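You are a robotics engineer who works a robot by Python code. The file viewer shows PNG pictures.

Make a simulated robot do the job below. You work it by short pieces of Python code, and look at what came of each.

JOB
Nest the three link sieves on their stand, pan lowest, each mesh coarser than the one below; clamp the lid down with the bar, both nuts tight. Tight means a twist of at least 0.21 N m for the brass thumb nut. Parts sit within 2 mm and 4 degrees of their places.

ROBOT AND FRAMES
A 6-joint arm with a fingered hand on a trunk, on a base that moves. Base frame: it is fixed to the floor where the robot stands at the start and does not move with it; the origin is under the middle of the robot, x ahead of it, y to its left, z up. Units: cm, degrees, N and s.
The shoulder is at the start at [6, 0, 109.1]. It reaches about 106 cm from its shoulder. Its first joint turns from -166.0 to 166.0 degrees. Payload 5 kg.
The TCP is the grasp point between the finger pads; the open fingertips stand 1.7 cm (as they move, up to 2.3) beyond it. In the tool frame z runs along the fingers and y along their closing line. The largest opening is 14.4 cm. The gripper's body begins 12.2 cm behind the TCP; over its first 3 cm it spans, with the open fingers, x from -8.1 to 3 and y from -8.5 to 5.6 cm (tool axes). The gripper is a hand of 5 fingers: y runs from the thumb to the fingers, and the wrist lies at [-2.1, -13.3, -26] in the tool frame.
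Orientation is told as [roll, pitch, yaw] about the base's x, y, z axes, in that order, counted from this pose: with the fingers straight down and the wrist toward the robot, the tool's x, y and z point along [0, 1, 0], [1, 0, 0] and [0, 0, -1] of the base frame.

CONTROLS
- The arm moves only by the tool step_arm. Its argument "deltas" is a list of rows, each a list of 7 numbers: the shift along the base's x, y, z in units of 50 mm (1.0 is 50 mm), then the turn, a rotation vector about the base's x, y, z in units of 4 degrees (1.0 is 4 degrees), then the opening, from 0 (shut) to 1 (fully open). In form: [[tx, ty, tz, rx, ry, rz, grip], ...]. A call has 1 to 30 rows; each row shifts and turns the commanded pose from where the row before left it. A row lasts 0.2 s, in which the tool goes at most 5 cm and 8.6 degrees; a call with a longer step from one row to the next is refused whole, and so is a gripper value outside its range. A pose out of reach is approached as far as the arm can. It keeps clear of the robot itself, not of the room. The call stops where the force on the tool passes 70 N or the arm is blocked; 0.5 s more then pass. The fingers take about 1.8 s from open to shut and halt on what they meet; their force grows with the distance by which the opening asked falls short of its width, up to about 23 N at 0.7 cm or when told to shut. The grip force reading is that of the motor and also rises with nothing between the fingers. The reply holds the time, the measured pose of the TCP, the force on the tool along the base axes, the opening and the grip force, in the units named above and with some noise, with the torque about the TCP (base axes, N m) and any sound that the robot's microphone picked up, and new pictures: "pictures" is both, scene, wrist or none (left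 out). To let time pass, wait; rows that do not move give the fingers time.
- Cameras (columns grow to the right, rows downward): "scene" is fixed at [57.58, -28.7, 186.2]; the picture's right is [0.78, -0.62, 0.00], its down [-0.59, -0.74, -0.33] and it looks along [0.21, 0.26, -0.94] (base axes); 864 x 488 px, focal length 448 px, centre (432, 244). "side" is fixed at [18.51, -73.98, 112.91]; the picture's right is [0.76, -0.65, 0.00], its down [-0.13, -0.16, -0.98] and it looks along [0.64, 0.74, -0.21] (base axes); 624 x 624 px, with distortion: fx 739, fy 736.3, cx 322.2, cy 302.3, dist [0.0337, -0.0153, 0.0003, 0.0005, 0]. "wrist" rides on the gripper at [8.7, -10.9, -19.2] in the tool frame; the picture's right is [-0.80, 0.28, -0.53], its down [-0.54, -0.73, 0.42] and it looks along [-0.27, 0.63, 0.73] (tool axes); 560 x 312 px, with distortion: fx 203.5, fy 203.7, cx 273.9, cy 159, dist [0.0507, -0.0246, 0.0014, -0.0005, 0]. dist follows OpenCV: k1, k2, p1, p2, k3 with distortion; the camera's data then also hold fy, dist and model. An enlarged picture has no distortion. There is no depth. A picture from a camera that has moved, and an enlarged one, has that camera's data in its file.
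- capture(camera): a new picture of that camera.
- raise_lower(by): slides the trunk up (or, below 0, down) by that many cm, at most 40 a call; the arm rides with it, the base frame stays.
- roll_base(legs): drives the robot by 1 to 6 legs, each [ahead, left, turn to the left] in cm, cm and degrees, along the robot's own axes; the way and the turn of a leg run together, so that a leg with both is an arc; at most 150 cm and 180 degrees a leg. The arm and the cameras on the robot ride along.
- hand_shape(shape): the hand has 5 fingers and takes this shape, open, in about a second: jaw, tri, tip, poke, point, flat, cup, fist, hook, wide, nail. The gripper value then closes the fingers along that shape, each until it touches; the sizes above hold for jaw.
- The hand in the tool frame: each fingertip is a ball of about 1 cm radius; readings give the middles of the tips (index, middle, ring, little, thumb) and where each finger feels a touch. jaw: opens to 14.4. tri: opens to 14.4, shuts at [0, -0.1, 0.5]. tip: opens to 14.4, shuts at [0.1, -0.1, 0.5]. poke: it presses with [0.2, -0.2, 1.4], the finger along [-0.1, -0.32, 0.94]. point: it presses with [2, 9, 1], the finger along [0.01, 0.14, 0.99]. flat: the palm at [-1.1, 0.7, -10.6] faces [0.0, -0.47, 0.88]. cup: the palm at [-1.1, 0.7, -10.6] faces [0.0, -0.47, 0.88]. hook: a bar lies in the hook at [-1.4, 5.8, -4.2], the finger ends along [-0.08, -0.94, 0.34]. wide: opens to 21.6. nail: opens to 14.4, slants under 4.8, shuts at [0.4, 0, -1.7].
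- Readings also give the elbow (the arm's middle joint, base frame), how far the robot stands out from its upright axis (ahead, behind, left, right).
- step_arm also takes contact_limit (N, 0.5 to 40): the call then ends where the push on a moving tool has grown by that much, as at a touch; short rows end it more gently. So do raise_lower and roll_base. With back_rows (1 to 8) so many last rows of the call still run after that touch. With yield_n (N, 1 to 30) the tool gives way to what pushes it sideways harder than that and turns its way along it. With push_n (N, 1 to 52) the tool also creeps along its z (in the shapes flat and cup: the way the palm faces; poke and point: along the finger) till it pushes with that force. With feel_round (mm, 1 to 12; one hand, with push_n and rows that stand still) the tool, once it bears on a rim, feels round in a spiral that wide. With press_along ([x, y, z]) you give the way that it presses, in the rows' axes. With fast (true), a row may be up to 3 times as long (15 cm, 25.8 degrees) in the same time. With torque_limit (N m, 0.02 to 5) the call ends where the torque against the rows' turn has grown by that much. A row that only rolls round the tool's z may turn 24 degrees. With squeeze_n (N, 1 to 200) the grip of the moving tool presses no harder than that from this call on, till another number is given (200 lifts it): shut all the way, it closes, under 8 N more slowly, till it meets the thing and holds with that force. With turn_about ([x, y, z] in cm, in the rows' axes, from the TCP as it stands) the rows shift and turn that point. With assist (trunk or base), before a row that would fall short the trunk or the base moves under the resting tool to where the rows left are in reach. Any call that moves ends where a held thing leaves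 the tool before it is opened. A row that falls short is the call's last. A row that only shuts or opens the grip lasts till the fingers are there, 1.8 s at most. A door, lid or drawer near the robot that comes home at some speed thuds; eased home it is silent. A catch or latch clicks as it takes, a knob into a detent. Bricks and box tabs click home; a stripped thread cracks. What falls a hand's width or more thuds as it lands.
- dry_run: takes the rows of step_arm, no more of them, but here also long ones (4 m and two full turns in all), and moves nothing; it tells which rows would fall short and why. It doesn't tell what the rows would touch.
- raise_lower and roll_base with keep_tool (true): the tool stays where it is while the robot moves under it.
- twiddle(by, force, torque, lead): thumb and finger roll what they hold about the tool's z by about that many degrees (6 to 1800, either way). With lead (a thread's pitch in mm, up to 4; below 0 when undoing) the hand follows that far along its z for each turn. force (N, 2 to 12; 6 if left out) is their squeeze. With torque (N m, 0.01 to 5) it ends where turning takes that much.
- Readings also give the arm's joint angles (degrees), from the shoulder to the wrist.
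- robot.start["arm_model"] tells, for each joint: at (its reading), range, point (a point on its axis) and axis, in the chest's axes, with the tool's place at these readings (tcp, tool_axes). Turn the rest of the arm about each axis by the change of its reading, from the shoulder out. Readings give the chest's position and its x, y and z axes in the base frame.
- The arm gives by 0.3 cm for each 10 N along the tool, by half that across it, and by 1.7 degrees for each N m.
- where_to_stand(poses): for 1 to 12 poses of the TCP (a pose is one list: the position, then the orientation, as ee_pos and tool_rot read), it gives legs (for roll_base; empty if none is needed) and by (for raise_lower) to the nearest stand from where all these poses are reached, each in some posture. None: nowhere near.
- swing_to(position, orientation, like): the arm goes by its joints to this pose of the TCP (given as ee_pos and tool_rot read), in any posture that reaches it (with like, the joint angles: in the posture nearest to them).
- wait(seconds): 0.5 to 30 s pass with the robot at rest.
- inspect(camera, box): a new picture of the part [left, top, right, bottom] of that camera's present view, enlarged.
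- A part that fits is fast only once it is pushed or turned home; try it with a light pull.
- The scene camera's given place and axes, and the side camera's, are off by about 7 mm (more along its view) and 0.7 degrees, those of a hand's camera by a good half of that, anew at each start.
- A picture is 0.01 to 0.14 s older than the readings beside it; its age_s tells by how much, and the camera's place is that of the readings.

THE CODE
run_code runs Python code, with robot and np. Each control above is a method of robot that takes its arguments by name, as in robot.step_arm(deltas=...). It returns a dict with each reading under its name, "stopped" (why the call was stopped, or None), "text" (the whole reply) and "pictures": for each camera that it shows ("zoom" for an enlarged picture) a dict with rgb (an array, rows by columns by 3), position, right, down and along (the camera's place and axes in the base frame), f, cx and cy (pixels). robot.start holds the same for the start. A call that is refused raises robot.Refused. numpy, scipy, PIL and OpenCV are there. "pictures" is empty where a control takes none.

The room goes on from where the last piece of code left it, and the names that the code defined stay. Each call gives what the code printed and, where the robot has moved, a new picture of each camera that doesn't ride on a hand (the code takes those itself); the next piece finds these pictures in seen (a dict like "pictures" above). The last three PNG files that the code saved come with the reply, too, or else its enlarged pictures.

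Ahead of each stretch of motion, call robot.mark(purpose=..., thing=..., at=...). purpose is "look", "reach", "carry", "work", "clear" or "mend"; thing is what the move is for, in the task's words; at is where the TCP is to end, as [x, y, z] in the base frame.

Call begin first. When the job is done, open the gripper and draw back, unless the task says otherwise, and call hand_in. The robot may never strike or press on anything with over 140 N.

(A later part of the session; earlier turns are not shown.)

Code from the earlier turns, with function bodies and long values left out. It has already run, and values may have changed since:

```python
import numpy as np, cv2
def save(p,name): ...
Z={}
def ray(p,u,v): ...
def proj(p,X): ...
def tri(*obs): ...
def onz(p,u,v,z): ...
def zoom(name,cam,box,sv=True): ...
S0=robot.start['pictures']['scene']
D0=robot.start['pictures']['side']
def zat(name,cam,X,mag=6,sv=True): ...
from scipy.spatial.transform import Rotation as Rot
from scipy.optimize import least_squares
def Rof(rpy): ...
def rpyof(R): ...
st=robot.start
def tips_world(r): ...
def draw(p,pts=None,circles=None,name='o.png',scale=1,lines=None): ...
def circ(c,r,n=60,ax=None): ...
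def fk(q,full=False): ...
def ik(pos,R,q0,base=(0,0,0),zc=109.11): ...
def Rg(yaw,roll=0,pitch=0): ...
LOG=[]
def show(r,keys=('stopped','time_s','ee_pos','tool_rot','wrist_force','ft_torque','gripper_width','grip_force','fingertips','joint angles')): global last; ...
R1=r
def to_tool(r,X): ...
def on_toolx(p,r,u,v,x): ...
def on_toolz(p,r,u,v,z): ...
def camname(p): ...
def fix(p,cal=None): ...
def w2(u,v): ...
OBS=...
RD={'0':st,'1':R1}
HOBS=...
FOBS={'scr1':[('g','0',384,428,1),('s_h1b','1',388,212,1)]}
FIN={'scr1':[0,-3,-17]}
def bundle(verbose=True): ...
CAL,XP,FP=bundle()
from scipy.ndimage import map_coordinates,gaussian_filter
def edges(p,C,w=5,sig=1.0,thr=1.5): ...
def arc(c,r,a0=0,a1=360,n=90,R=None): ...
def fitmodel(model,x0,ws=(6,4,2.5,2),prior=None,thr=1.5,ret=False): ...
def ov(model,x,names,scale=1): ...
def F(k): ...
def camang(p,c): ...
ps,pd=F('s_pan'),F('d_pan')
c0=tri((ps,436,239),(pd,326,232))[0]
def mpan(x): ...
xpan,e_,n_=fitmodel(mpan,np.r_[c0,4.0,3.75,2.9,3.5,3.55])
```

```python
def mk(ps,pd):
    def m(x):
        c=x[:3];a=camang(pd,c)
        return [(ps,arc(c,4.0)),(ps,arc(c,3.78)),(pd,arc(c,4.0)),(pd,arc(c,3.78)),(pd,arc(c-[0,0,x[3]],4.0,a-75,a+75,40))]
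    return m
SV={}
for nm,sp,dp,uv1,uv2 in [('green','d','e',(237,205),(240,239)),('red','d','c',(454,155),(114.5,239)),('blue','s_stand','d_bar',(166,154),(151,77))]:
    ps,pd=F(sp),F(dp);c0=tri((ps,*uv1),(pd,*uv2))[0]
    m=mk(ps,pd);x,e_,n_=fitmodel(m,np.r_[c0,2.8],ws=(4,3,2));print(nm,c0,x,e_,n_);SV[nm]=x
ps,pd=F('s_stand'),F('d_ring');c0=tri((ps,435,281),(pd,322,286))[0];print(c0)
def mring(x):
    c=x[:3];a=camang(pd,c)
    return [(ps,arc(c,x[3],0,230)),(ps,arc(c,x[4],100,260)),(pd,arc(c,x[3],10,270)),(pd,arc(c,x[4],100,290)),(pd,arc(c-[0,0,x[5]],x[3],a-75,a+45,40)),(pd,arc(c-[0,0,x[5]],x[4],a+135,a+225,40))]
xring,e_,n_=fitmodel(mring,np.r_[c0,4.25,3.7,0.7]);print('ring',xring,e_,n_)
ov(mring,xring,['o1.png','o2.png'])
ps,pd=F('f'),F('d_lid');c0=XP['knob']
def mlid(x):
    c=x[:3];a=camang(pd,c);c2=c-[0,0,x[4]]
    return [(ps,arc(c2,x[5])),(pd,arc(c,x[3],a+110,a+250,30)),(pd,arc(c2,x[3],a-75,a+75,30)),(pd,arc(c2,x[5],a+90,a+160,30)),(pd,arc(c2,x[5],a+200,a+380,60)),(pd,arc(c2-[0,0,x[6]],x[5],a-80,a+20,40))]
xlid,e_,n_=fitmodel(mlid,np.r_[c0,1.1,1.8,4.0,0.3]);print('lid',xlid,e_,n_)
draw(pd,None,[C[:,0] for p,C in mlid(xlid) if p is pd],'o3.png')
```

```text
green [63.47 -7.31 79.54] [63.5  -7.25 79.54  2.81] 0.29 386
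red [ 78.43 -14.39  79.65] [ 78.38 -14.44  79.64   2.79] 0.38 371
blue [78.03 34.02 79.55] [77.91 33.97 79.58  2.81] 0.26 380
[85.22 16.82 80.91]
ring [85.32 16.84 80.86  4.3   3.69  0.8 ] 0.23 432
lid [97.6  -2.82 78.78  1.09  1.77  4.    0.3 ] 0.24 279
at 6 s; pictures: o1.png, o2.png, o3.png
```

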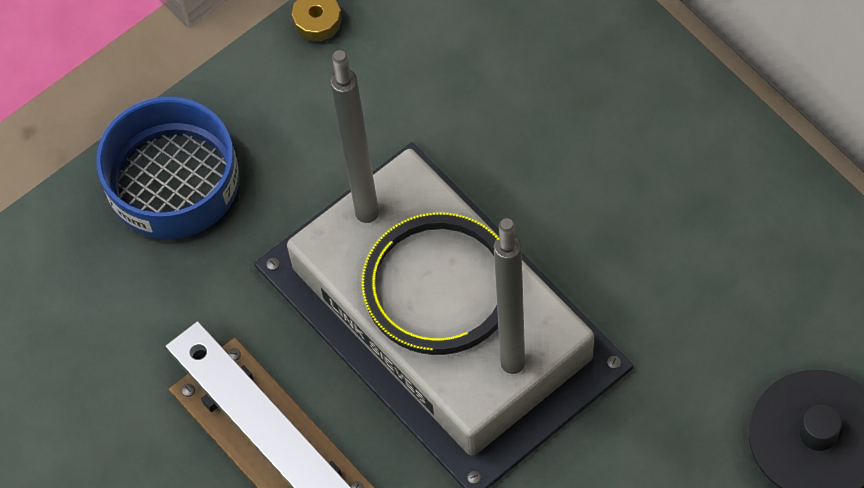

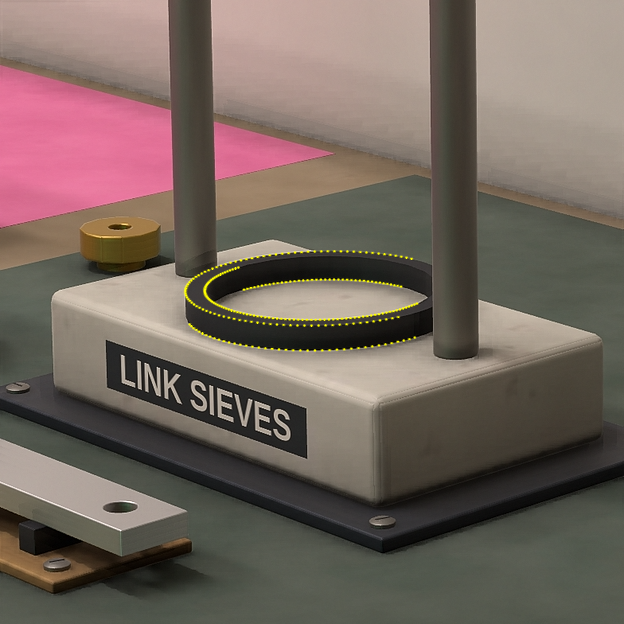

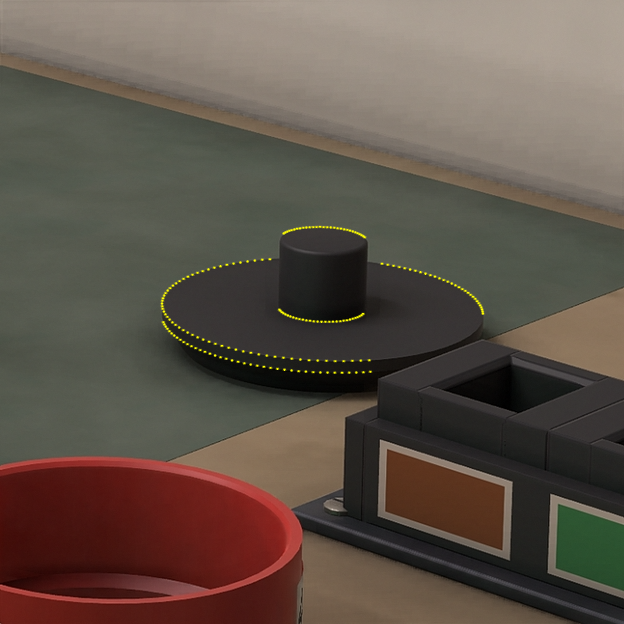

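```python
from scipy.spatial.transform import Slerp
GRIP=[1.0]
def cur(): return np.array(last['ee_pos'],float),Rof(last['tool_rot'])
def rows_for(way,R1_=None,grip=None,vmax=4.0,wmax=7.0,start=None,rot_span=(0,1),grip_span=(0,.8),rnd=2.5,nmin=1,ease=True):
    p0,Ra=start or cur();way=[p0]+[np.array(w,float) for w in way]
    R1_=Ra if R1_ is None else R1_
    pts=[way[0]]
    for i in range(1,len(way)-1):   # round the corners
        a,b,c=way[i-1],way[i],way[i+1];r1=min(rnd,np.linalg.norm(b-a)*.5);r2=min(rnd,np.linalg.norm(c-b)*.5)
        s=b+(a-b)/np.linalg.norm(a-b)*r1;e=b+(c-b)/np.linalg.norm(c-b)*r2
        for t in np.linspace(0,1,9): pts.append((1-t)**2*s+2*t*(1-t)*b+t*t*e)
    pts.append(way[-1]);pts=np.array(pts);L=np.r_[0,np.cumsum(np.linalg.norm(np.diff(pts,axis=0),axis=1))]
    rv=Rot.from_matrix(R1_@Ra.T).as_rotvec();ang=np.degrees(np.linalg.norm(rv))
    g0=GRIP[0];g1=g0 if grip is None else grip
    for n in range(nmin,200):
        w=np.ones(n)
        if ease and n>=4: w=np.minimum(1,np.minimum((np.arange(n)+1)/2.5,(n-np.arange(n))/3.0))
        s=np.r_[0,np.cumsum(w)/w.sum()]
        Pp=np.stack([np.interp(s*L[-1],L,pts[:,k]) for k in range(3)],1) if L[-1]>1e-6 else np.repeat(pts[:1],n+1,0)
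        fr=np.clip((s-rot_span[0])/(rot_span[1]-rot_span[0]),0,1)
        if np.linalg.norm(np.diff(Pp,axis=0),axis=1).max()<=vmax and np.diff(fr).max()*ang<=wmax: break
    fg=np.clip((s-grip_span[0])/(grip_span[1]-grip_span[0]),0,1)
    return [list(map(float,np.r_[(Pp[i+1]-Pp[i])/5,np.degrees(rv)*(fr[i+1]-fr[i])/4,g0+(g1-g0)*fg[i+1]])) for i in range(n)]
def run(rows,quiet=False,**kw):
    for i in range(0,len(rows),30):
        r=robot.step_arm(deltas=rows[i:i+30],**kw);GRIP[0]=rows[i:i+30][-1][6];LOG.append(r)
        show(r)
        if r['stopped']: break
    return r
def go(way,R=None,grip=None,kw={},**k): return run(rows_for(way,R,grip,**k),**kw)
def dry(rows):
    t=robot.dry_run(deltas=rows[:30])['text'];print(t)
last=R1
PAN=xpan[:3].copy()
Rpan=Rg(8,-6)
def tcp_for(c,R,zb,bz=1.1):  # ball centres at height zb round the centre c
    return np.array([c[0],c[1],zb])-R@np.array([0,0,bz])
tp=tcp_for(PAN,Rpan,PAN[2]-0.75);print(tp)
rows=rows_for([tp+[-3,1.2,6],tp+[0,0,4.0]],Rpan,0.70,rot_span=(0,.7));print(len(rows));dry(rows)
```

```text
[ 77.7  -32.33  79.86]
8
every row is in reach
fingertips at the last pose, as now bent (base frame): [[85.5, -30.1, 83.2], [85.9, -32.5, 83.4], [77.0, -35.3, 92.0], [77.2, -36.8, 93.0], [69.4, -33.6, 83.6]]
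at 6 s; pictures: scene, side
```

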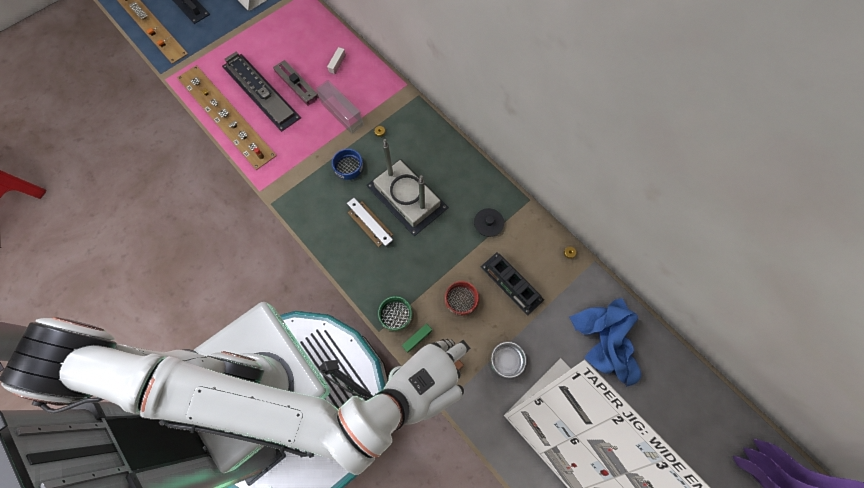

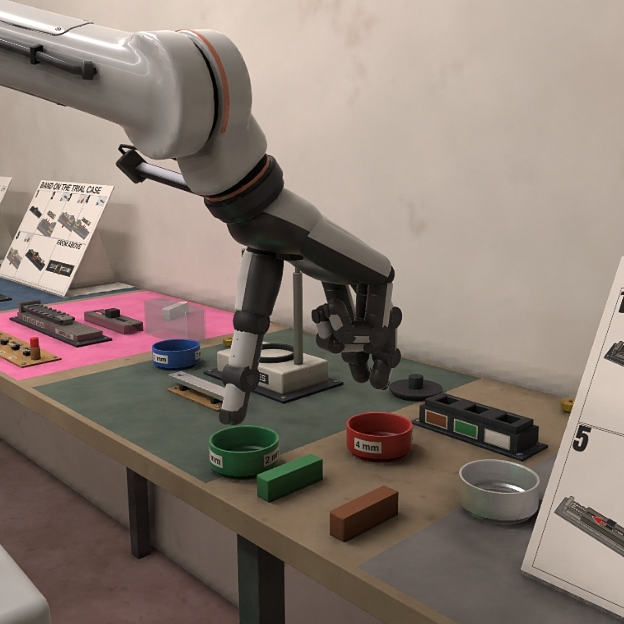

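```python
r=run(rows);R2=r;RD['2']=r
T=tips_world(r)
p=fix(zat('d_t2','side',np.array(r['ee_pos'])+[0,0,-1],4,False)); draw(p,T,[circ(t,0.9,40,t-p['position']) for t in T],'o1.png',1)
zat('s_t2','scene',np.array(r['ee_pos'])+[0,-2,12],5)
p=fix(zoom('w_t2','wrist',[150,100,370,312],False)); draw(p,T,[circ(t,0.9,40,t-p['position']) for t in T]+[circ(PAN,4)],'o3.png',2)
print(T)
```

```text
{'stopped': None, 'time_s': 8.5, 'ee_pos': [77.7, -32.43, 83.85], 'tool_rot': [-6.0, -0.1, 7.8], 'wrist_force': [-0.2, 0.5, -0.6], 'ft_torque': [-0.03, -0.01, -0.01], 'gripper_width': 9.89, 'grip_force': 0.1, 'fingertips': [[1.17, 6.03, 0.59], [-1.38, 6.02, 0.6], [-3.47, -1.0, -7.81], [-5.21, -1.09, -8.83], [0.02, -6.21, 0.46]], 'joint angles': [42.3, 12.1, 0.0, 101.6, 23.7, 50.1, -87.3]}
  >> ["joints allow a turn about the tool's z of: [20.0, -80.0]"]
[[ 83.53 -30.52  83.15]
 [ 83.86 -33.03  83.41]
 [ 77.05 -35.18  91.98]
 [ 77.18 -36.8   93.17]
 [ 71.55 -33.3   83.38]]
at 9 s; pictures: scene, side, o1.png, s_t2.png, o3.png
```

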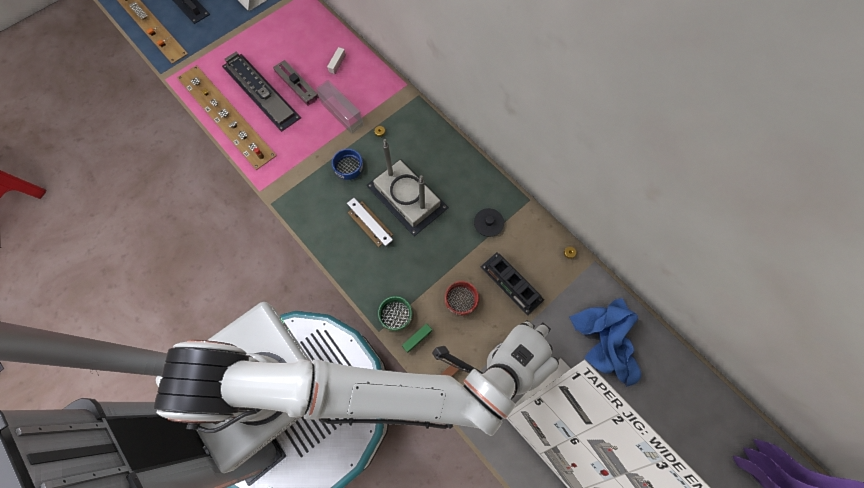

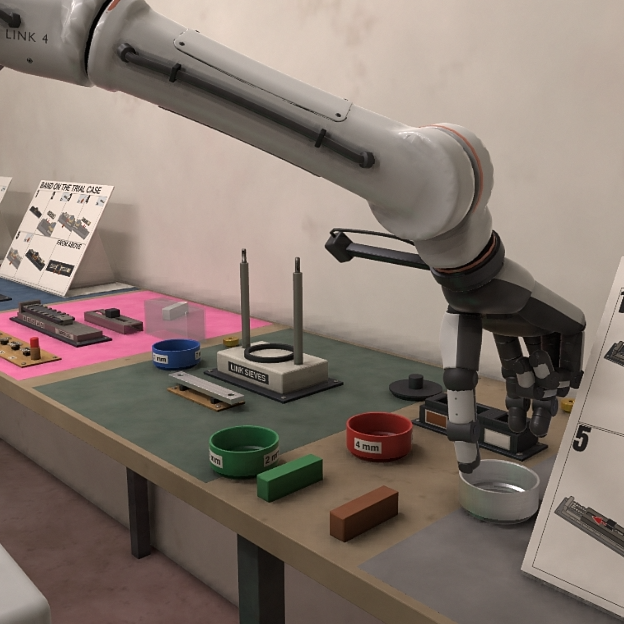

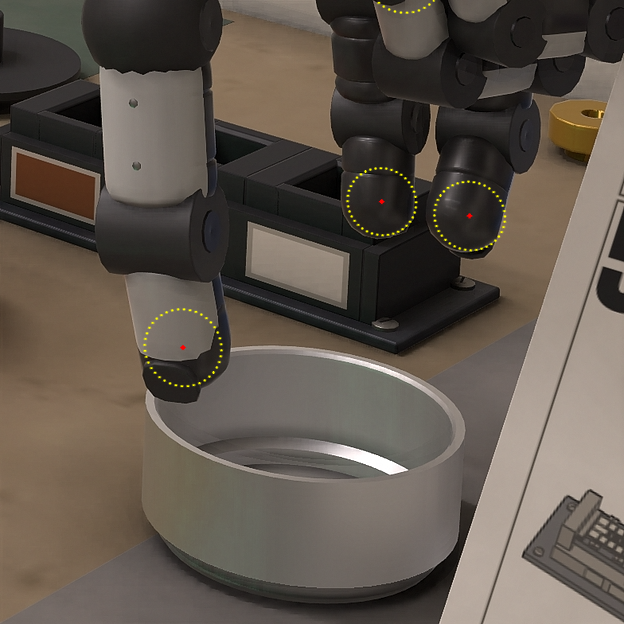

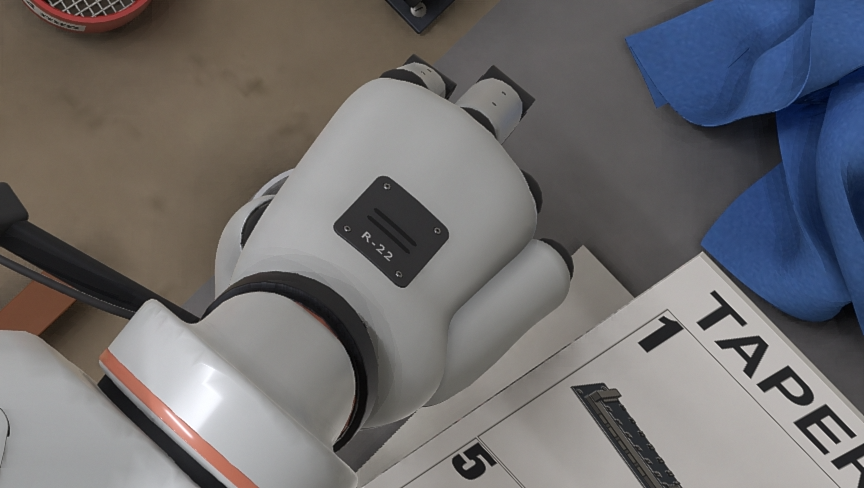

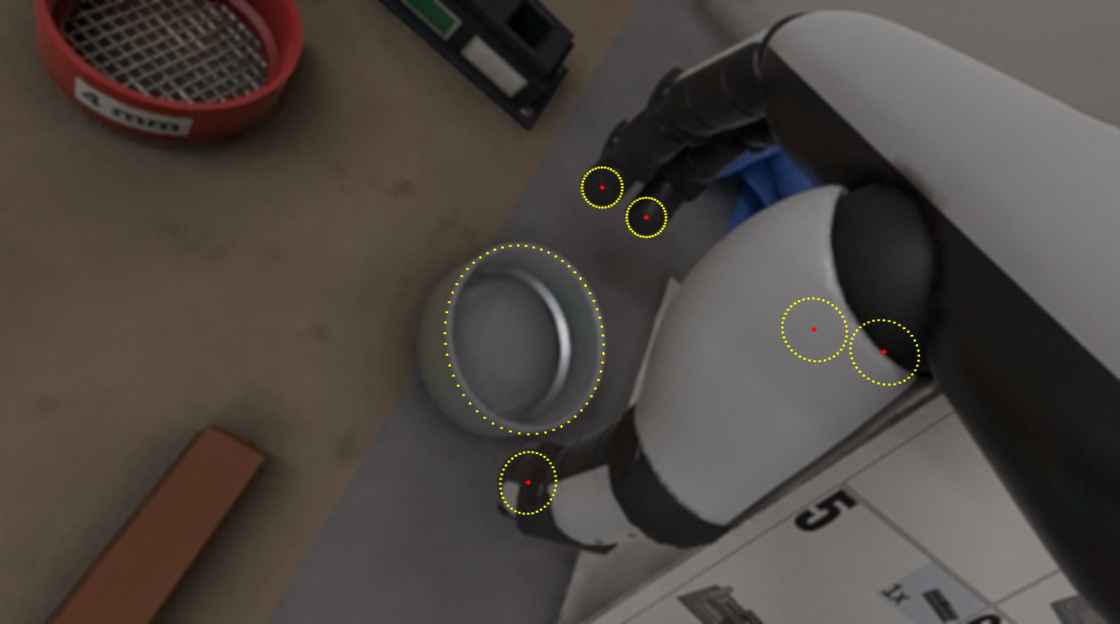

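```python
p=F('d_h1')
und=[]
for nm,(u,v) in dict(heel1=(170,147),heel2=(220,167),heel3=(268,170),mc0=(285,175),mc1=(310,190),mc2=(350,207),mc3=(400,221),mc4=(440,226)).items():
    print(nm,[on_toolx(p,R1,u,v,x).round(1).tolist() for x in (-7,-6,-5)])
p=F('s_h1b')
for nm,(u,v,z) in dict(lk=(616,368,-12.3),lm2=(490,442,-14.6),lm3=(440,478,-15.5),ik=(420,55,-12),ik2=(380,76,-12.5),im=(320,133,-13.7),im2=(258,187,-15),thb=(215,195,-10)).items():
    print(nm,on_toolz(p,R1,u,v,z).round(1))
RING=np.array([85.30,16.81,80.86]);PL=XP['postL'];PR=XP['postR']
def Rlocal(yaw,roll,pitch): return Rof([roll,pitch,yaw])
for roll,pitch in [(-6,0),(-5,6),(-5,8),(-6,8),(-4,8)]:
  for psi in (32,36,40,45):
    R=Rlocal(psi+3.4,roll,pitch)
    rim=RING[2]+2.8
    th=R@np.array([0,-5,.46]);mid=R@np.array([-1.3,4.8,.6]);ix=R@np.array([1.2,4.8,.6])
    z=rim-0.55-max(th[2],mid[2]);ctr=R@np.array([0,-.05,.53]);tcp=np.array([RING[0]-ctr[0],RING[1]-ctr[1],z])
    tl=lambda X:(X-tcp)@R
    print(roll,pitch,psi,'Rtop',tl(PR),'Lsh',tl(PL-[0,0,2.25]),'Ltop',tl(PL),'R@8.7',tl(PR-[0,0,4.2]),'depth',np.round([rim-z-th[2],rim-z-mid[2],rim-z-ix[2]],2))
zat('d_h2','side',np.array(R2['ee_pos'])+[0,-3,11],4.5)
```

```text
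heel1 [[-7.0, -10.4, -15.0], [-6.0, -9.7, -14.8], [-5.0, -9.0, -14.7]]
heel2 [[-7.0, -8.3, -14.1], [-6.0, -7.6, -13.9], [-5.0, -6.8, -13.7]]
heel3 [[-7.0, -6.2, -13.8], [-6.0, -5.4, -13.6], [-5.0, -4.6, -13.4]]
mc0 [[-7.0, -5.4, -13.5], [-6.0, -4.6, -13.3], [-5.0, -3.8, -13.1]]
mc1 [[-7.0, -4.3, -12.8], [-6.0, -3.4, -12.6], [-5.0, -2.6, -12.4]]
mc2 [[-7.0, -2.3, -12.0], [-6.0, -1.4, -11.7], [-5.0, -0.5, -11.5]]
mc3 [[-7.0, 0.2, -11.1], [-6.0, 1.2, -10.9], [-5.0, 2.1, -10.6]]
mc4 [[-7.0, 2.4, -10.6], [-6.0, 3.4, -10.4], [-5.0, 4.4, -10.1]]
lk [ -8.2   2.4 -12.3]
lm2 [ -7.4  -1.8 -14.6]
lm3 [ -7.3  -3.5 -15.5]
ik [  2.6   3.6 -12. ]
ik2 [  2.8   2.2 -12.5]
im [  2.5  -0.3 -13.7]
im2 [  2.3  -2.7 -15. ]
thb [  3.5  -3.9 -10. ]
-6 0 32 Rtop [ -6.84  -3.48 -12.31] Lsh [  4.21   3.31 -11.21] Ltop [  3.98   3.31 -13.45] R@8.7 [-6.4  -3.48 -8.13] depth [0.55 0.55 0.81]
-6 0 36 Rtop [ -6.59  -3.86 -12.33] Lsh [  3.97   3.68 -11.18] Ltop [  3.73   3.68 -13.42] R@8.7 [-6.15 -3.86 -8.16] depth [0.55 0.55 0.81]
-6 0 40 Rtop [ -6.31  -4.21 -12.36] Lsh [  3.7    4.03 -11.15] Ltop [  3.46   4.03 -13.39] R@8.7 [-5.88 -4.21 -8.19] depth [0.55 0.55 0.81]
-6 0 45 Rtop [ -5.94  -4.62 -12.4 ] Lsh [  3.32   4.44 -11.11] Ltop [  3.09   4.44 -13.35] R@8.7 [-5.5  -4.62 -8.23] depth [0.55 0.55 0.81]
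-5 6 32 Rtop [ -6.63  -4.93 -12.51] Lsh [  4.35   2.06 -11.93] Ltop [  4.15   1.82 -14.16] R@8.7 [-6.26 -4.49 -8.34] depth [0.55 1.6  1.82]
-5 6 36 Rtop [ -6.37  -5.3  -12.49] Lsh [  4.1    2.43 -11.95] Ltop [  3.9    2.19 -14.18] R@8.7 [-6.01 -4.86 -8.33] depth [0.55 1.6  1.82]
-5 6 40 Rtop [ -6.09  -5.65 -12.48] Lsh [  3.82   2.78 -11.96] Ltop [  3.63   2.54 -14.19] R@8.7 [-5.73 -5.21 -8.31] depth [0.55 1.6  1.82]
-5 6 45 Rtop [ -5.71  -6.06 -12.47] Lsh [  3.45   3.19 -11.97] Ltop [  3.25   2.95 -14.2 ] R@8.7 [-5.34 -5.62 -8.31] depth [0.55 1.6  1.82]
-5 8 32 Rtop [ -6.62  -5.42 -12.5 ] Lsh [  4.33   1.61 -12.17] Ltop [  4.13   1.3  -14.39] R@8.7 [-6.26 -4.84 -8.35] depth [0.55 1.94 2.16]
-5 8 36 Rtop [ -6.37  -5.79 -12.47] Lsh [  4.08   1.98 -12.2 ] Ltop [  3.88   1.67 -14.42] R@8.7 [-6.01 -5.21 -8.32] depth [0.55 1.94 2.16]
-5 8 40 Rtop [ -6.09  -6.14 -12.44] Lsh [  3.8    2.33 -12.22] Ltop [  3.61   2.02 -14.44] R@8.7 [-5.72 -5.56 -8.3 ] depth [0.55 1.94 2.16]
-5 8 45 Rtop [ -5.7   -6.55 -12.42] Lsh [  3.42   2.74 -12.25] Ltop [  3.23   2.42 -14.47] R@8.7 [-5.34 -5.97 -8.27] depth [0.55 1.94 2.16]
-6 8 32 Rtop [ -6.85  -5.42 -12.38] Lsh [  4.1    1.61 -12.24] Ltop [  3.87   1.3  -14.46] R@8.7 [-6.42 -4.84 -8.24] depth [0.55 1.92 2.18]
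-6 8 36 Rtop [ -6.59  -5.79 -12.35] Lsh [  3.85   1.98 -12.27] Ltop [  3.62   1.67 -14.48] R@8.7 [-6.16 -5.21 -8.22] depth [0.55 1.92 2.18]
-6 8 40 Rtop [ -6.31  -6.14 -12.33] Lsh [  3.58   2.33 -12.29] Ltop [  3.34   2.02 -14.5 ] R@8.7 [-5.88 -5.56 -8.2 ] depth [0.55 1.92 2.18]
-6 8 45 Rtop [ -5.93  -6.55 -12.32] Lsh [  3.2    2.74 -12.3 ] Ltop [  2.97   2.42 -14.52] R@8.7 [-5.49 -5.97 -8.18] depth [0.55 1.92 2.18]
-4 8 32 Rtop [ -6.4   -5.42 -12.61] Lsh [  4.55   1.61 -12.09] Ltop [  4.39   1.3  -14.31] R@8.7 [-6.11 -4.84 -8.46] depth [0.55 1.96 2.14]
-4 8 36 Rtop [ -6.14  -5.79 -12.58] Lsh [  4.3    1.98 -12.12] Ltop [  4.14   1.67 -14.35] R@8.7 [-5.85 -5.21 -8.43] depth [0.55 1.96 2.14]
-4 8 40 Rtop [ -5.86  -6.14 -12.55] Lsh [  4.02   2.33 -12.15] Ltop [  3.87   2.02 -14.38] R@8.7 [-5.57 -5.56 -8.4 ] depth [0.55 1.96 2.14]
-4 8 45 Rtop [ -5.47  -6.55 -12.52] Lsh [  3.64   2.74 -12.19] Ltop [  3.49   2.42 -14.41] R@8.7 [-5.18 -5.97 -8.37] depth [0.55 1.96 2.14]
at 9 s; pictures: d_h2.png
```

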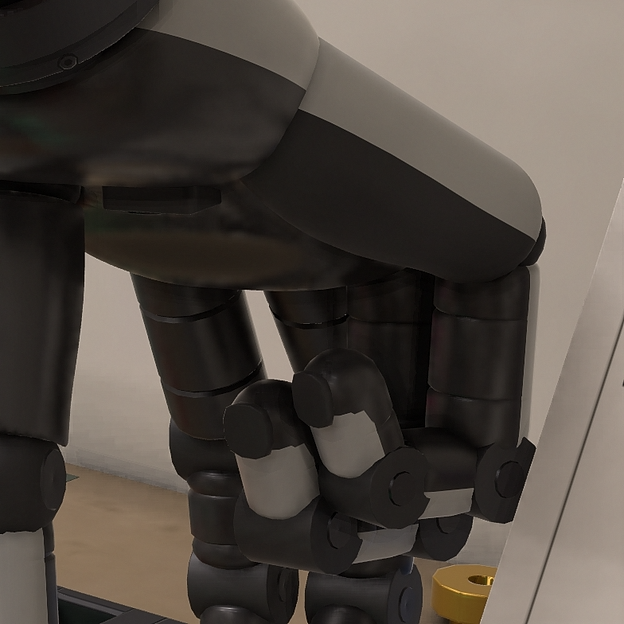

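```python
Rpan=Rof([-5,6,8])
def grasp_tcp(c,R,depth):
    th=R@np.array([0,-5,.46]);mid=R@np.array([-1.3,4.8,.6]);ctr=R@np.array([-.05,-.05,.53])
    return np.array([c[0]-ctr[0],c[1]-ctr[1],c[2]-depth-max(th[2],mid[2])])
tp=grasp_tcp(PAN,Rpan,0.6);print(tp)
r=go([tp],Rpan,vmax=1.0,rot_span=(0,.6),kw=dict(contact_limit=6))
if not r['stopped']:
    r=run([[0,0,0,0,0,0,0.0]]+[[0,0,0,0,0,0,0.0]]*2,squeeze_n=10)
    RD['3']=r
    zat('d_g1','side',PAN+[0,0,0],5)
    zoom('w_g1','wrist',[200,130,360,280])
    print(tips_world(r))
```

```text
[ 77.81 -32.33  78.85]
{'stopped': None, 'time_s': 11.1, 'ee_pos': [77.63, -32.24, 78.89], 'tool_rot': [-4.9, 6.3, 8.2], 'wrist_force': [0.1, -0.2, -0.3], 'ft_torque': [0.01, 0.03, -0.03], 'gripper_width': 9.89, 'grip_force': 0.1, 'fingertips': [[1.17, 6.03, 0.59], [-1.38, 6.02, 0.6], [-3.47, -1.0, -7.81], [-5.21, -1.09, -8.83], [0.02, -6.21, 0.46]], 'joint angles': [40.1, 17.4, 0.0, 99.9, 17.3, 48.9, -81.7]}
  >> ["joints allow a turn about the tool's z of: [20.0, -80.0]"]
{'stopped': None, 'time_s': 13.0, 'ee_pos': [77.62, -32.24, 78.91], 'tool_rot': [-4.9, 6.1, 8.2], 'wrist_force': [-0.8, -0.3, 0.3], 'ft_torque': [-0.02, 0.05, -0.02], 'gripper_width': 7.32, 'grip_force': 10.2, 'fingertips': [[1.23, 4.71, 0.43], [-1.18, 4.71, 0.57], [-3.44, -0.96, -8.61], [-5.08, -0.87, -9.47], [-0.02, -4.78, 0.45]], 'joint angles': [40.1, 17.4, 0.0, 99.9, 17.3, 48.9, -81.7]}
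  >> ['mean force: [-0.14, 0.07, 0.19]', 'touch: [[1.04, 3.88, 0.64], [-1.01, 3.95, 0.61], -, -, [0.09, -3.91, 0.27]]', "joints allow a turn about the tool's z of: [20.0, -80.0]"]
[[ 82.03 -30.4   77.88]
 [ 82.38 -32.79  77.95]
 [ 77.99 -34.91  87.83]
 [ 78.41 -36.42  88.82]
 [ 72.88 -32.98  78.97]]
at 13 s; pictures: scene, side, d_g1.png, w_g1.png
```

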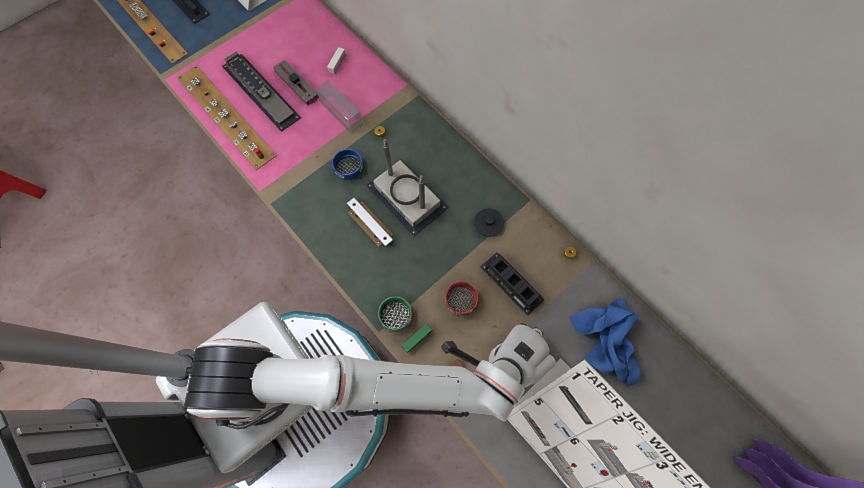

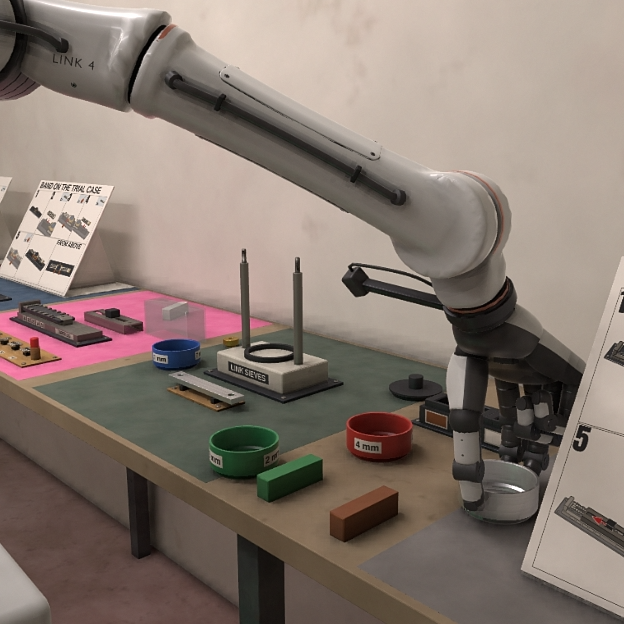

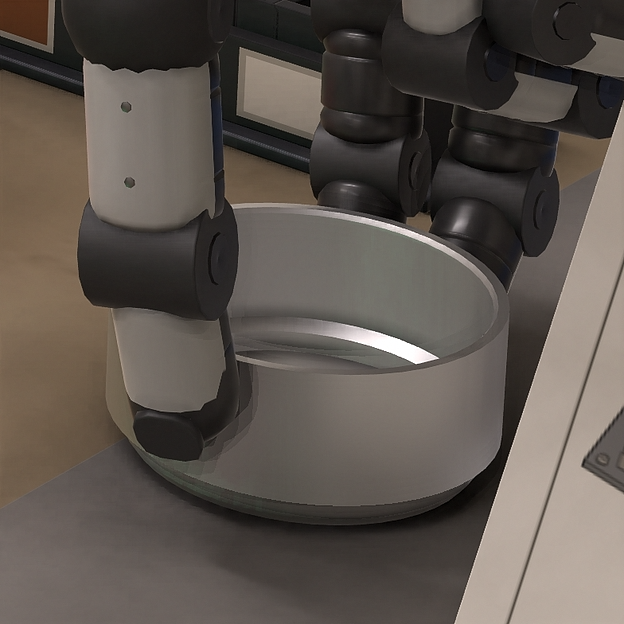

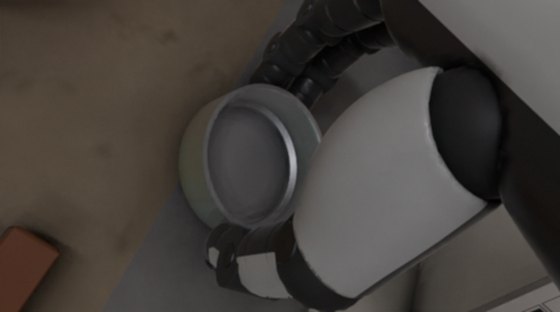

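```python
pd=F('d_g1');pw=F('w_g1')
def tiltR(a,b): return Rot.from_rotvec(np.radians([a,b,0])).as_matrix()
def mheld(x):
    c=x[:3];a=camang(pd,c);R=tiltR(x[3],x[4])
    return [(pd,arc(c,4.0,a-15,a+205,80,R)),(pd,arc(c,3.78,a-10,a+200,80,R)),(pd,arc(c-R@[0,0,2.8],4.0,a-75,a+75,50,R))]
x,e_,n_=fitmodel(mheld,np.r_[PAN,0,0],prior=[1,1,.05,3,3]);print(x,e_,n_,PAN)
p0,Ra=cur();HELD=(x[:3]-p0)@Ra;print('rim centre in tool',HELD)
Rs=Rot.from_euler('z',30,degrees=True).as_matrix()@Ra
tgt=RING+[0,0,2.8]-Rs@HELD;print(tgt,rpyof(Rs))
robot.mark(purpose='carry',thing='pan',at=tgt.round(2).tolist())
rows=rows_for([p0+[0,0.3,4],p0+[1,9,14],[tgt[0]-1,tgt[1]-11,102.5],[tgt[0],tgt[1],102.5],tgt+[0,0,5]],Rs,0.0,rot_span=(.18,.68),rnd=4,vmax=4.2)
print(len(rows));dry(rows)
P_=p0+np.cumsum(np.array(rows)[:,:3]*5,0);print(P_)
```

```text
[ 77.65 -32.46  79.53   0.08   0.02] 0.03 208 [ 77.72 -32.44  79.51]
rim centre in tool [-0.27 -0.06 -0.59]
[85.16 16.98 83.04] [-4.9  6.1 38.2]
19
every row is in reach
fingertips at the last pose, as now bent (base frame): [[88.2, 20.7, 86.9], [89.7, 18.8, 87.1], [87.0, 14.7, 96.9], [88.1, 13.7, 98.0], [81.5, 13.9, 88.1]]
[[ 77.62 -32.11  80.58]
 [ 77.73 -31.    83.7 ]
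 [ 78.03 -28.41  86.97]
 [ 78.34 -25.66  90.12]
 [ 78.8  -22.47  92.77]
 [ 79.48 -18.68  94.41]
 [ 80.23 -14.77  95.69]
 [ 80.97 -10.85  96.98]
 [ 81.71  -6.93  98.26]
 [ 82.46  -3.01  99.55]
 [ 83.2    0.91 100.84]
 [ 83.9    4.88 101.98]
 [ 84.43   9.   102.48]
 [ 84.82  13.17 102.49]
 [ 85.13  16.59 100.56]
 [ 85.16  16.98  96.43]
 [ 85.16  16.98  92.23]
 [ 85.16  16.98  89.44]
 [ 85.16  16.98  88.04]]
at 13 s; pictures: scene, side
```

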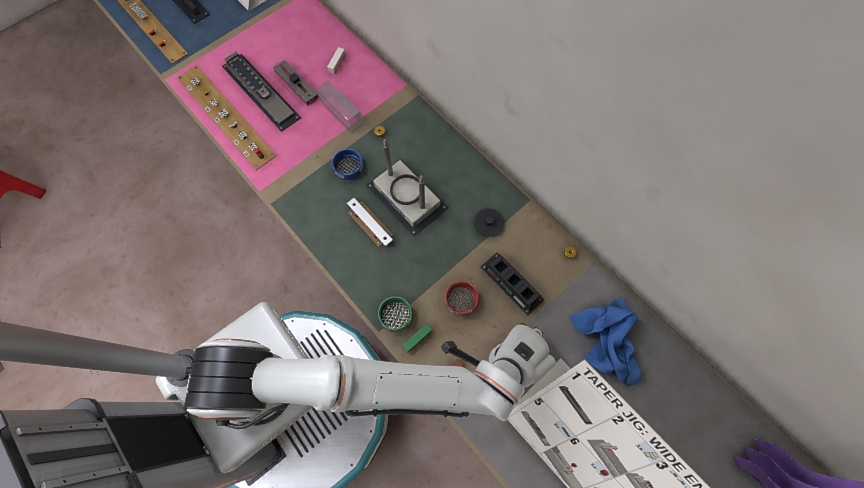

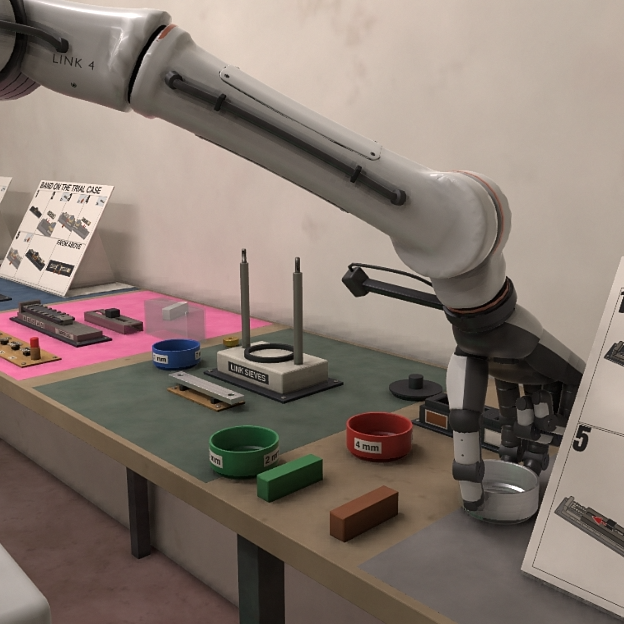

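```python
top=np.array([tgt[0],tgt[1],100.5])
rows=rows_for([p0+[0,0.3,4],p0+[1,9,14],[tgt[0]-1,tgt[1]-11,102.5],[tgt[0],tgt[1]-1,102.5],top],Rs,0.0,rot_span=(.2,.85),rnd=4,vmax=4.2)
rows+=rows_for([tgt+[0,0,4]],None,0.0,start=(top,Rs),vmax=2.6)
print(len(rows))
r=run(rows);RD['4']=r
c=np.array(r['ee_pos'])+Rof(r['tool_rot'])@HELD;print(c)
zat('d_p1','side',c+[0,0,-3],6); zat('d_p1b','side',c+[0,0,8],5)
zoom('w_p1','wrist',[170,130,340,290])
```

```text
24
{'stopped': None, 'time_s': 19.0, 'ee_pos': [85.29, 17.02, 86.79], 'tool_rot': [-5.0, 6.1, 38.2], 'wrist_force': [-0.1, 0.1, -1.9], 'ft_torque': [0.02, -0.04, 0.02], 'gripper_width': 7.3, 'grip_force': 10.5, 'fingertips': [[1.23, 4.71, 0.43], [-1.2, 4.51, 0.51], [-3.4, -0.67, -9.25], [-5.21, -0.75, -9.99], [-0.02, -4.78, 0.45]], 'joint angles': [-11.6, 11.2, 0.0, 96.4, 0.8, 50.4, -49.3]}
  >> ['touch: [[1.11, 3.92, 0.68], [-0.94, 3.96, 0.62], -, -, [0.07, -3.91, 0.23]]', "joints allow a turn about the tool's z of: [140.0, -90.0]"]
[85.43 16.85 87.41]
at 19 s; pictures: scene, side, d_p1.png, d_p1b.png, w_p1.png
```

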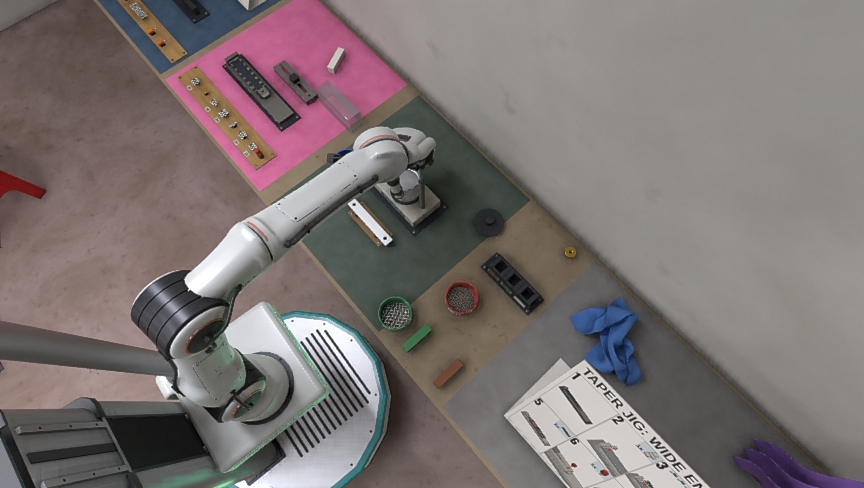

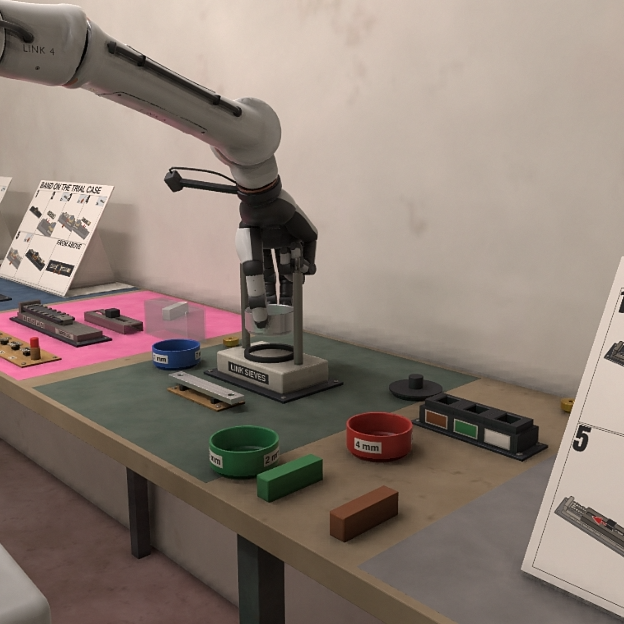

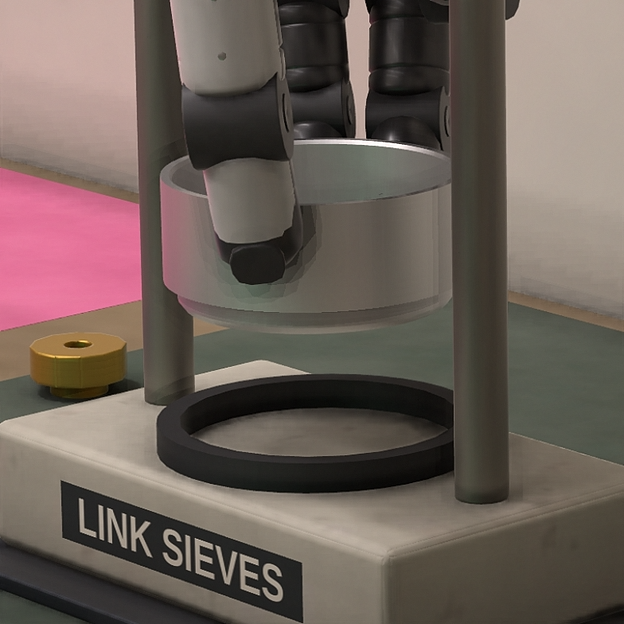

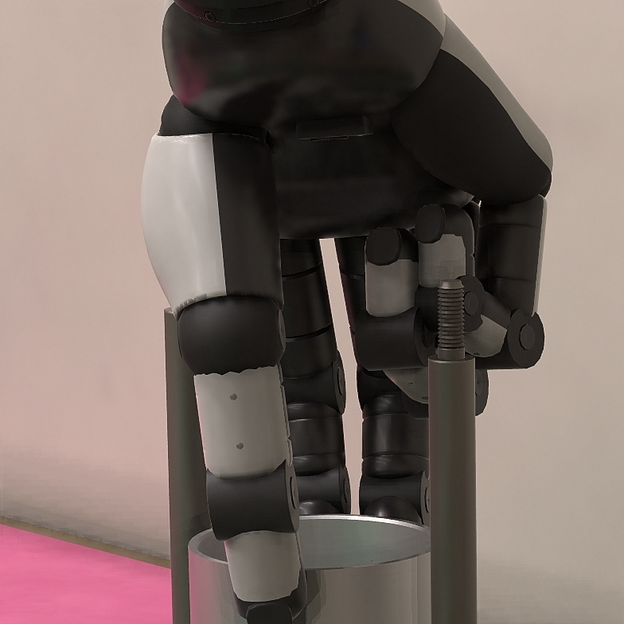

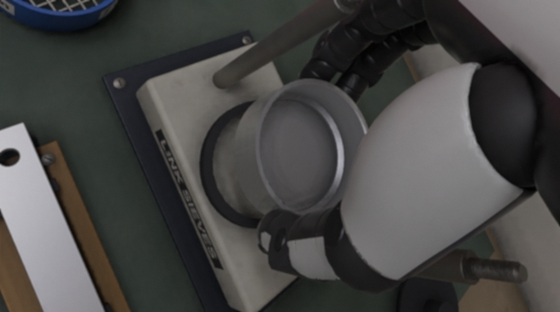

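```python
zat('s_p1','scene',c+[0,0,0],6)
pd=F('d_p1');ps=F('s_p1')
def mheld(x):
    c=x[:3];a=camang(pd,c);R=tiltR(x[3],x[4]);b=camang(ps,c)
    return [(pd,arc(c,4.0,a-5,a+65,30,R)),(pd,arc(c,4.0,a+115,a+180,30,R)),(pd,arc(c,4.0,a+240,a+310,30,R)),(pd,arc(c-R@[0,0,2.8],4.0,a-80,a+65,50,R)),
            (ps,arc(c,4.0,b+0,b+60,30,R)),(ps,arc(c,3.78,b+0,b+60,30,R)),(ps,arc(c,4.0,b+100,b+150,20,R)),(ps,arc(c-R@[0,0,2.8],4.0,b-10,b+50,30,R))]
x,e_,n_=fitmodel(mheld,np.r_[c,0,0],prior=[1,1,1,3,3]);print(x,e_,n_,c,RING)
ov(mheld,x,['o1.png','o2.png'])
pw=F('w_p1');draw(pw,[XP['s1'],XP['barL'],PR],[circ(x[:3],4),circ(RING,4.3)],'o3.png',2)
```

```text
[85.36 16.97 87.52 -0.22  0.13] 0.24 228 [85.43 16.85 87.41] [85.3  16.81 80.86]
at 19 s; pictures: o1.png, o2.png, o3.png
```

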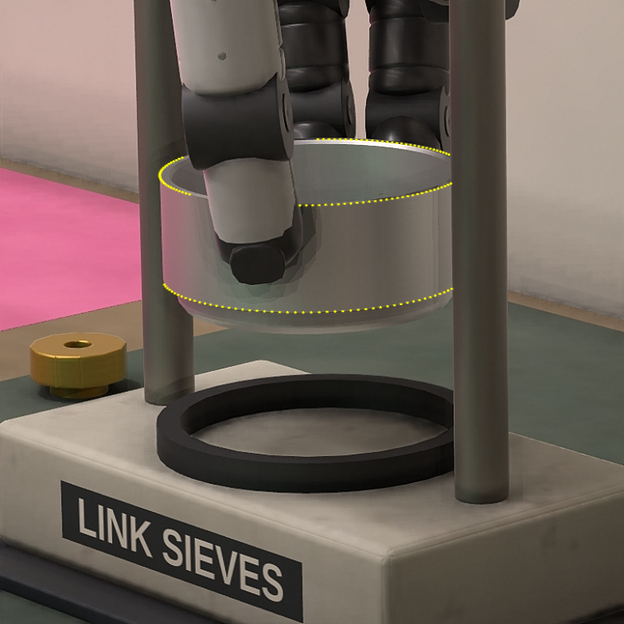

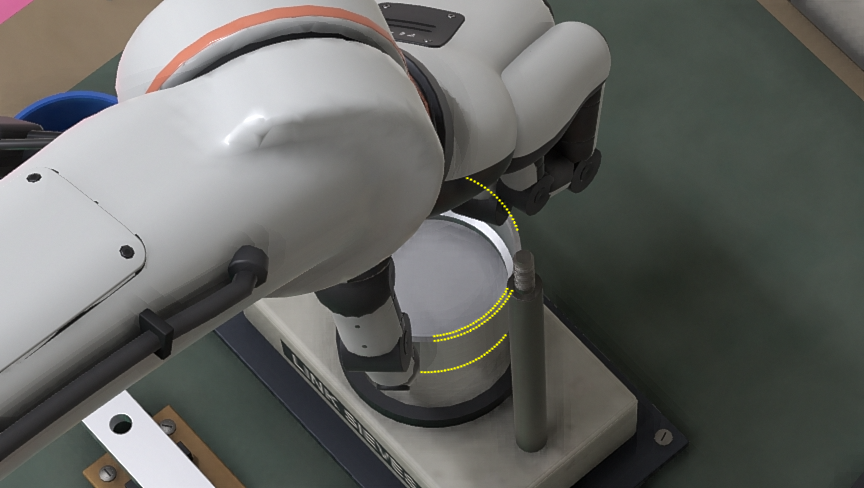

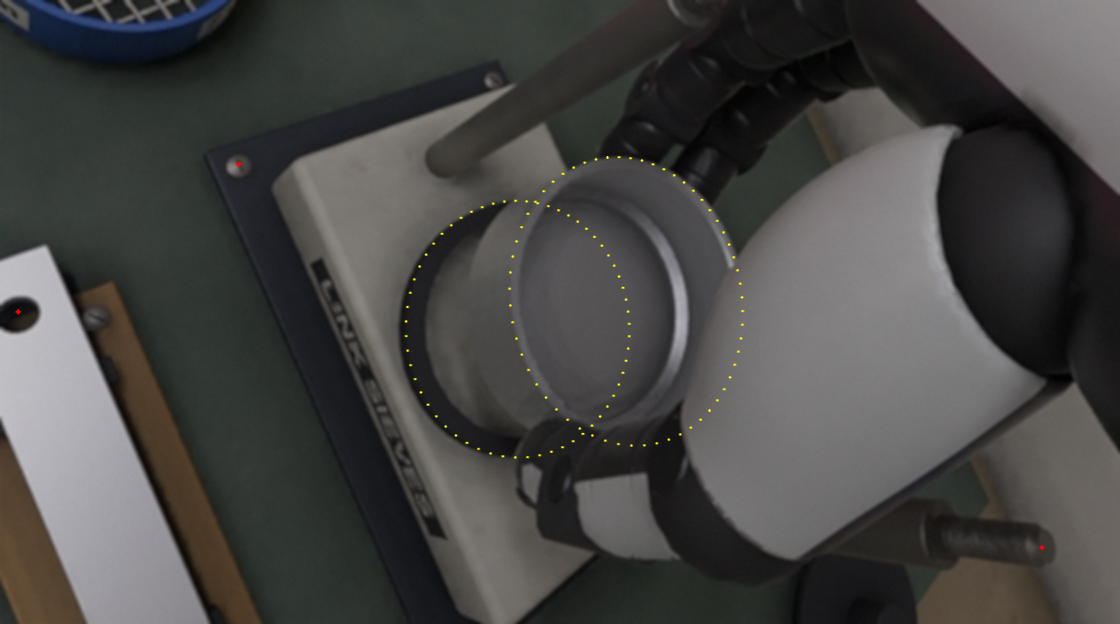

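```python
def dn(dx,dy,dz,g=None,n=1): return [[dx/5/n,dy/5/n,dz/5/n,0,0,0,GRIP[0] if g is None else g]]*n
z0=last['ee_pos'][2]
rows=dn(-.05,-.15,-1.6,n=2)+dn(0,0,-1.3,n=2)+dn(0,0,-1.15,n=5)
r=run(rows,contact_limit=4);print(z0-r['ee_pos'][2])
zat('d_p2','side',RING+[0,0,1.5],6); zat('d_p2b','side',RING+[0,0,12],6)
```

```text
{'stopped': "stopped in row 9: the force on the tool changed by as much as was asked; the commanded pose now lies on the row's line, as far along as the tool got", 'time_s': 21.8, 'ee_pos': [85.39, 16.81, 83.37], 'tool_rot': [-5.1, 6.1, 38.2], 'wrist_force': [-1.1, 0.6, 0.5], 'ft_torque': [-0.03, 0.01, 0.01], 'gripper_width': 7.31, 'grip_force': 9.8, 'fingertips': [[1.23, 4.71, 0.43], [-1.2, 4.51, 0.51], [-3.4, -0.67, -9.25], [-5.21, -0.75, -9.99], [0.06, -4.78, 0.34]], 'joint angles': [-11.4, 12.6, 0.0, 99.7, 3.8, 45.0, -49.8]}
  >> ['touch: [[1.11, 3.97, 0.54], [-1.03, 3.94, 0.64], -, -, [0.21, -4.02, 0.25]]', "joints allow a turn about the tool's z of: [150.0, -90.0]", "stopped in row 9: the force on the tool changed by as much as was asked; the commanded pose now lies on the row's line, as far along as the tool got"]
3.4200000000000017
at 22 s; pictures: scene, side, d_p2.png, d_p2b.png
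```

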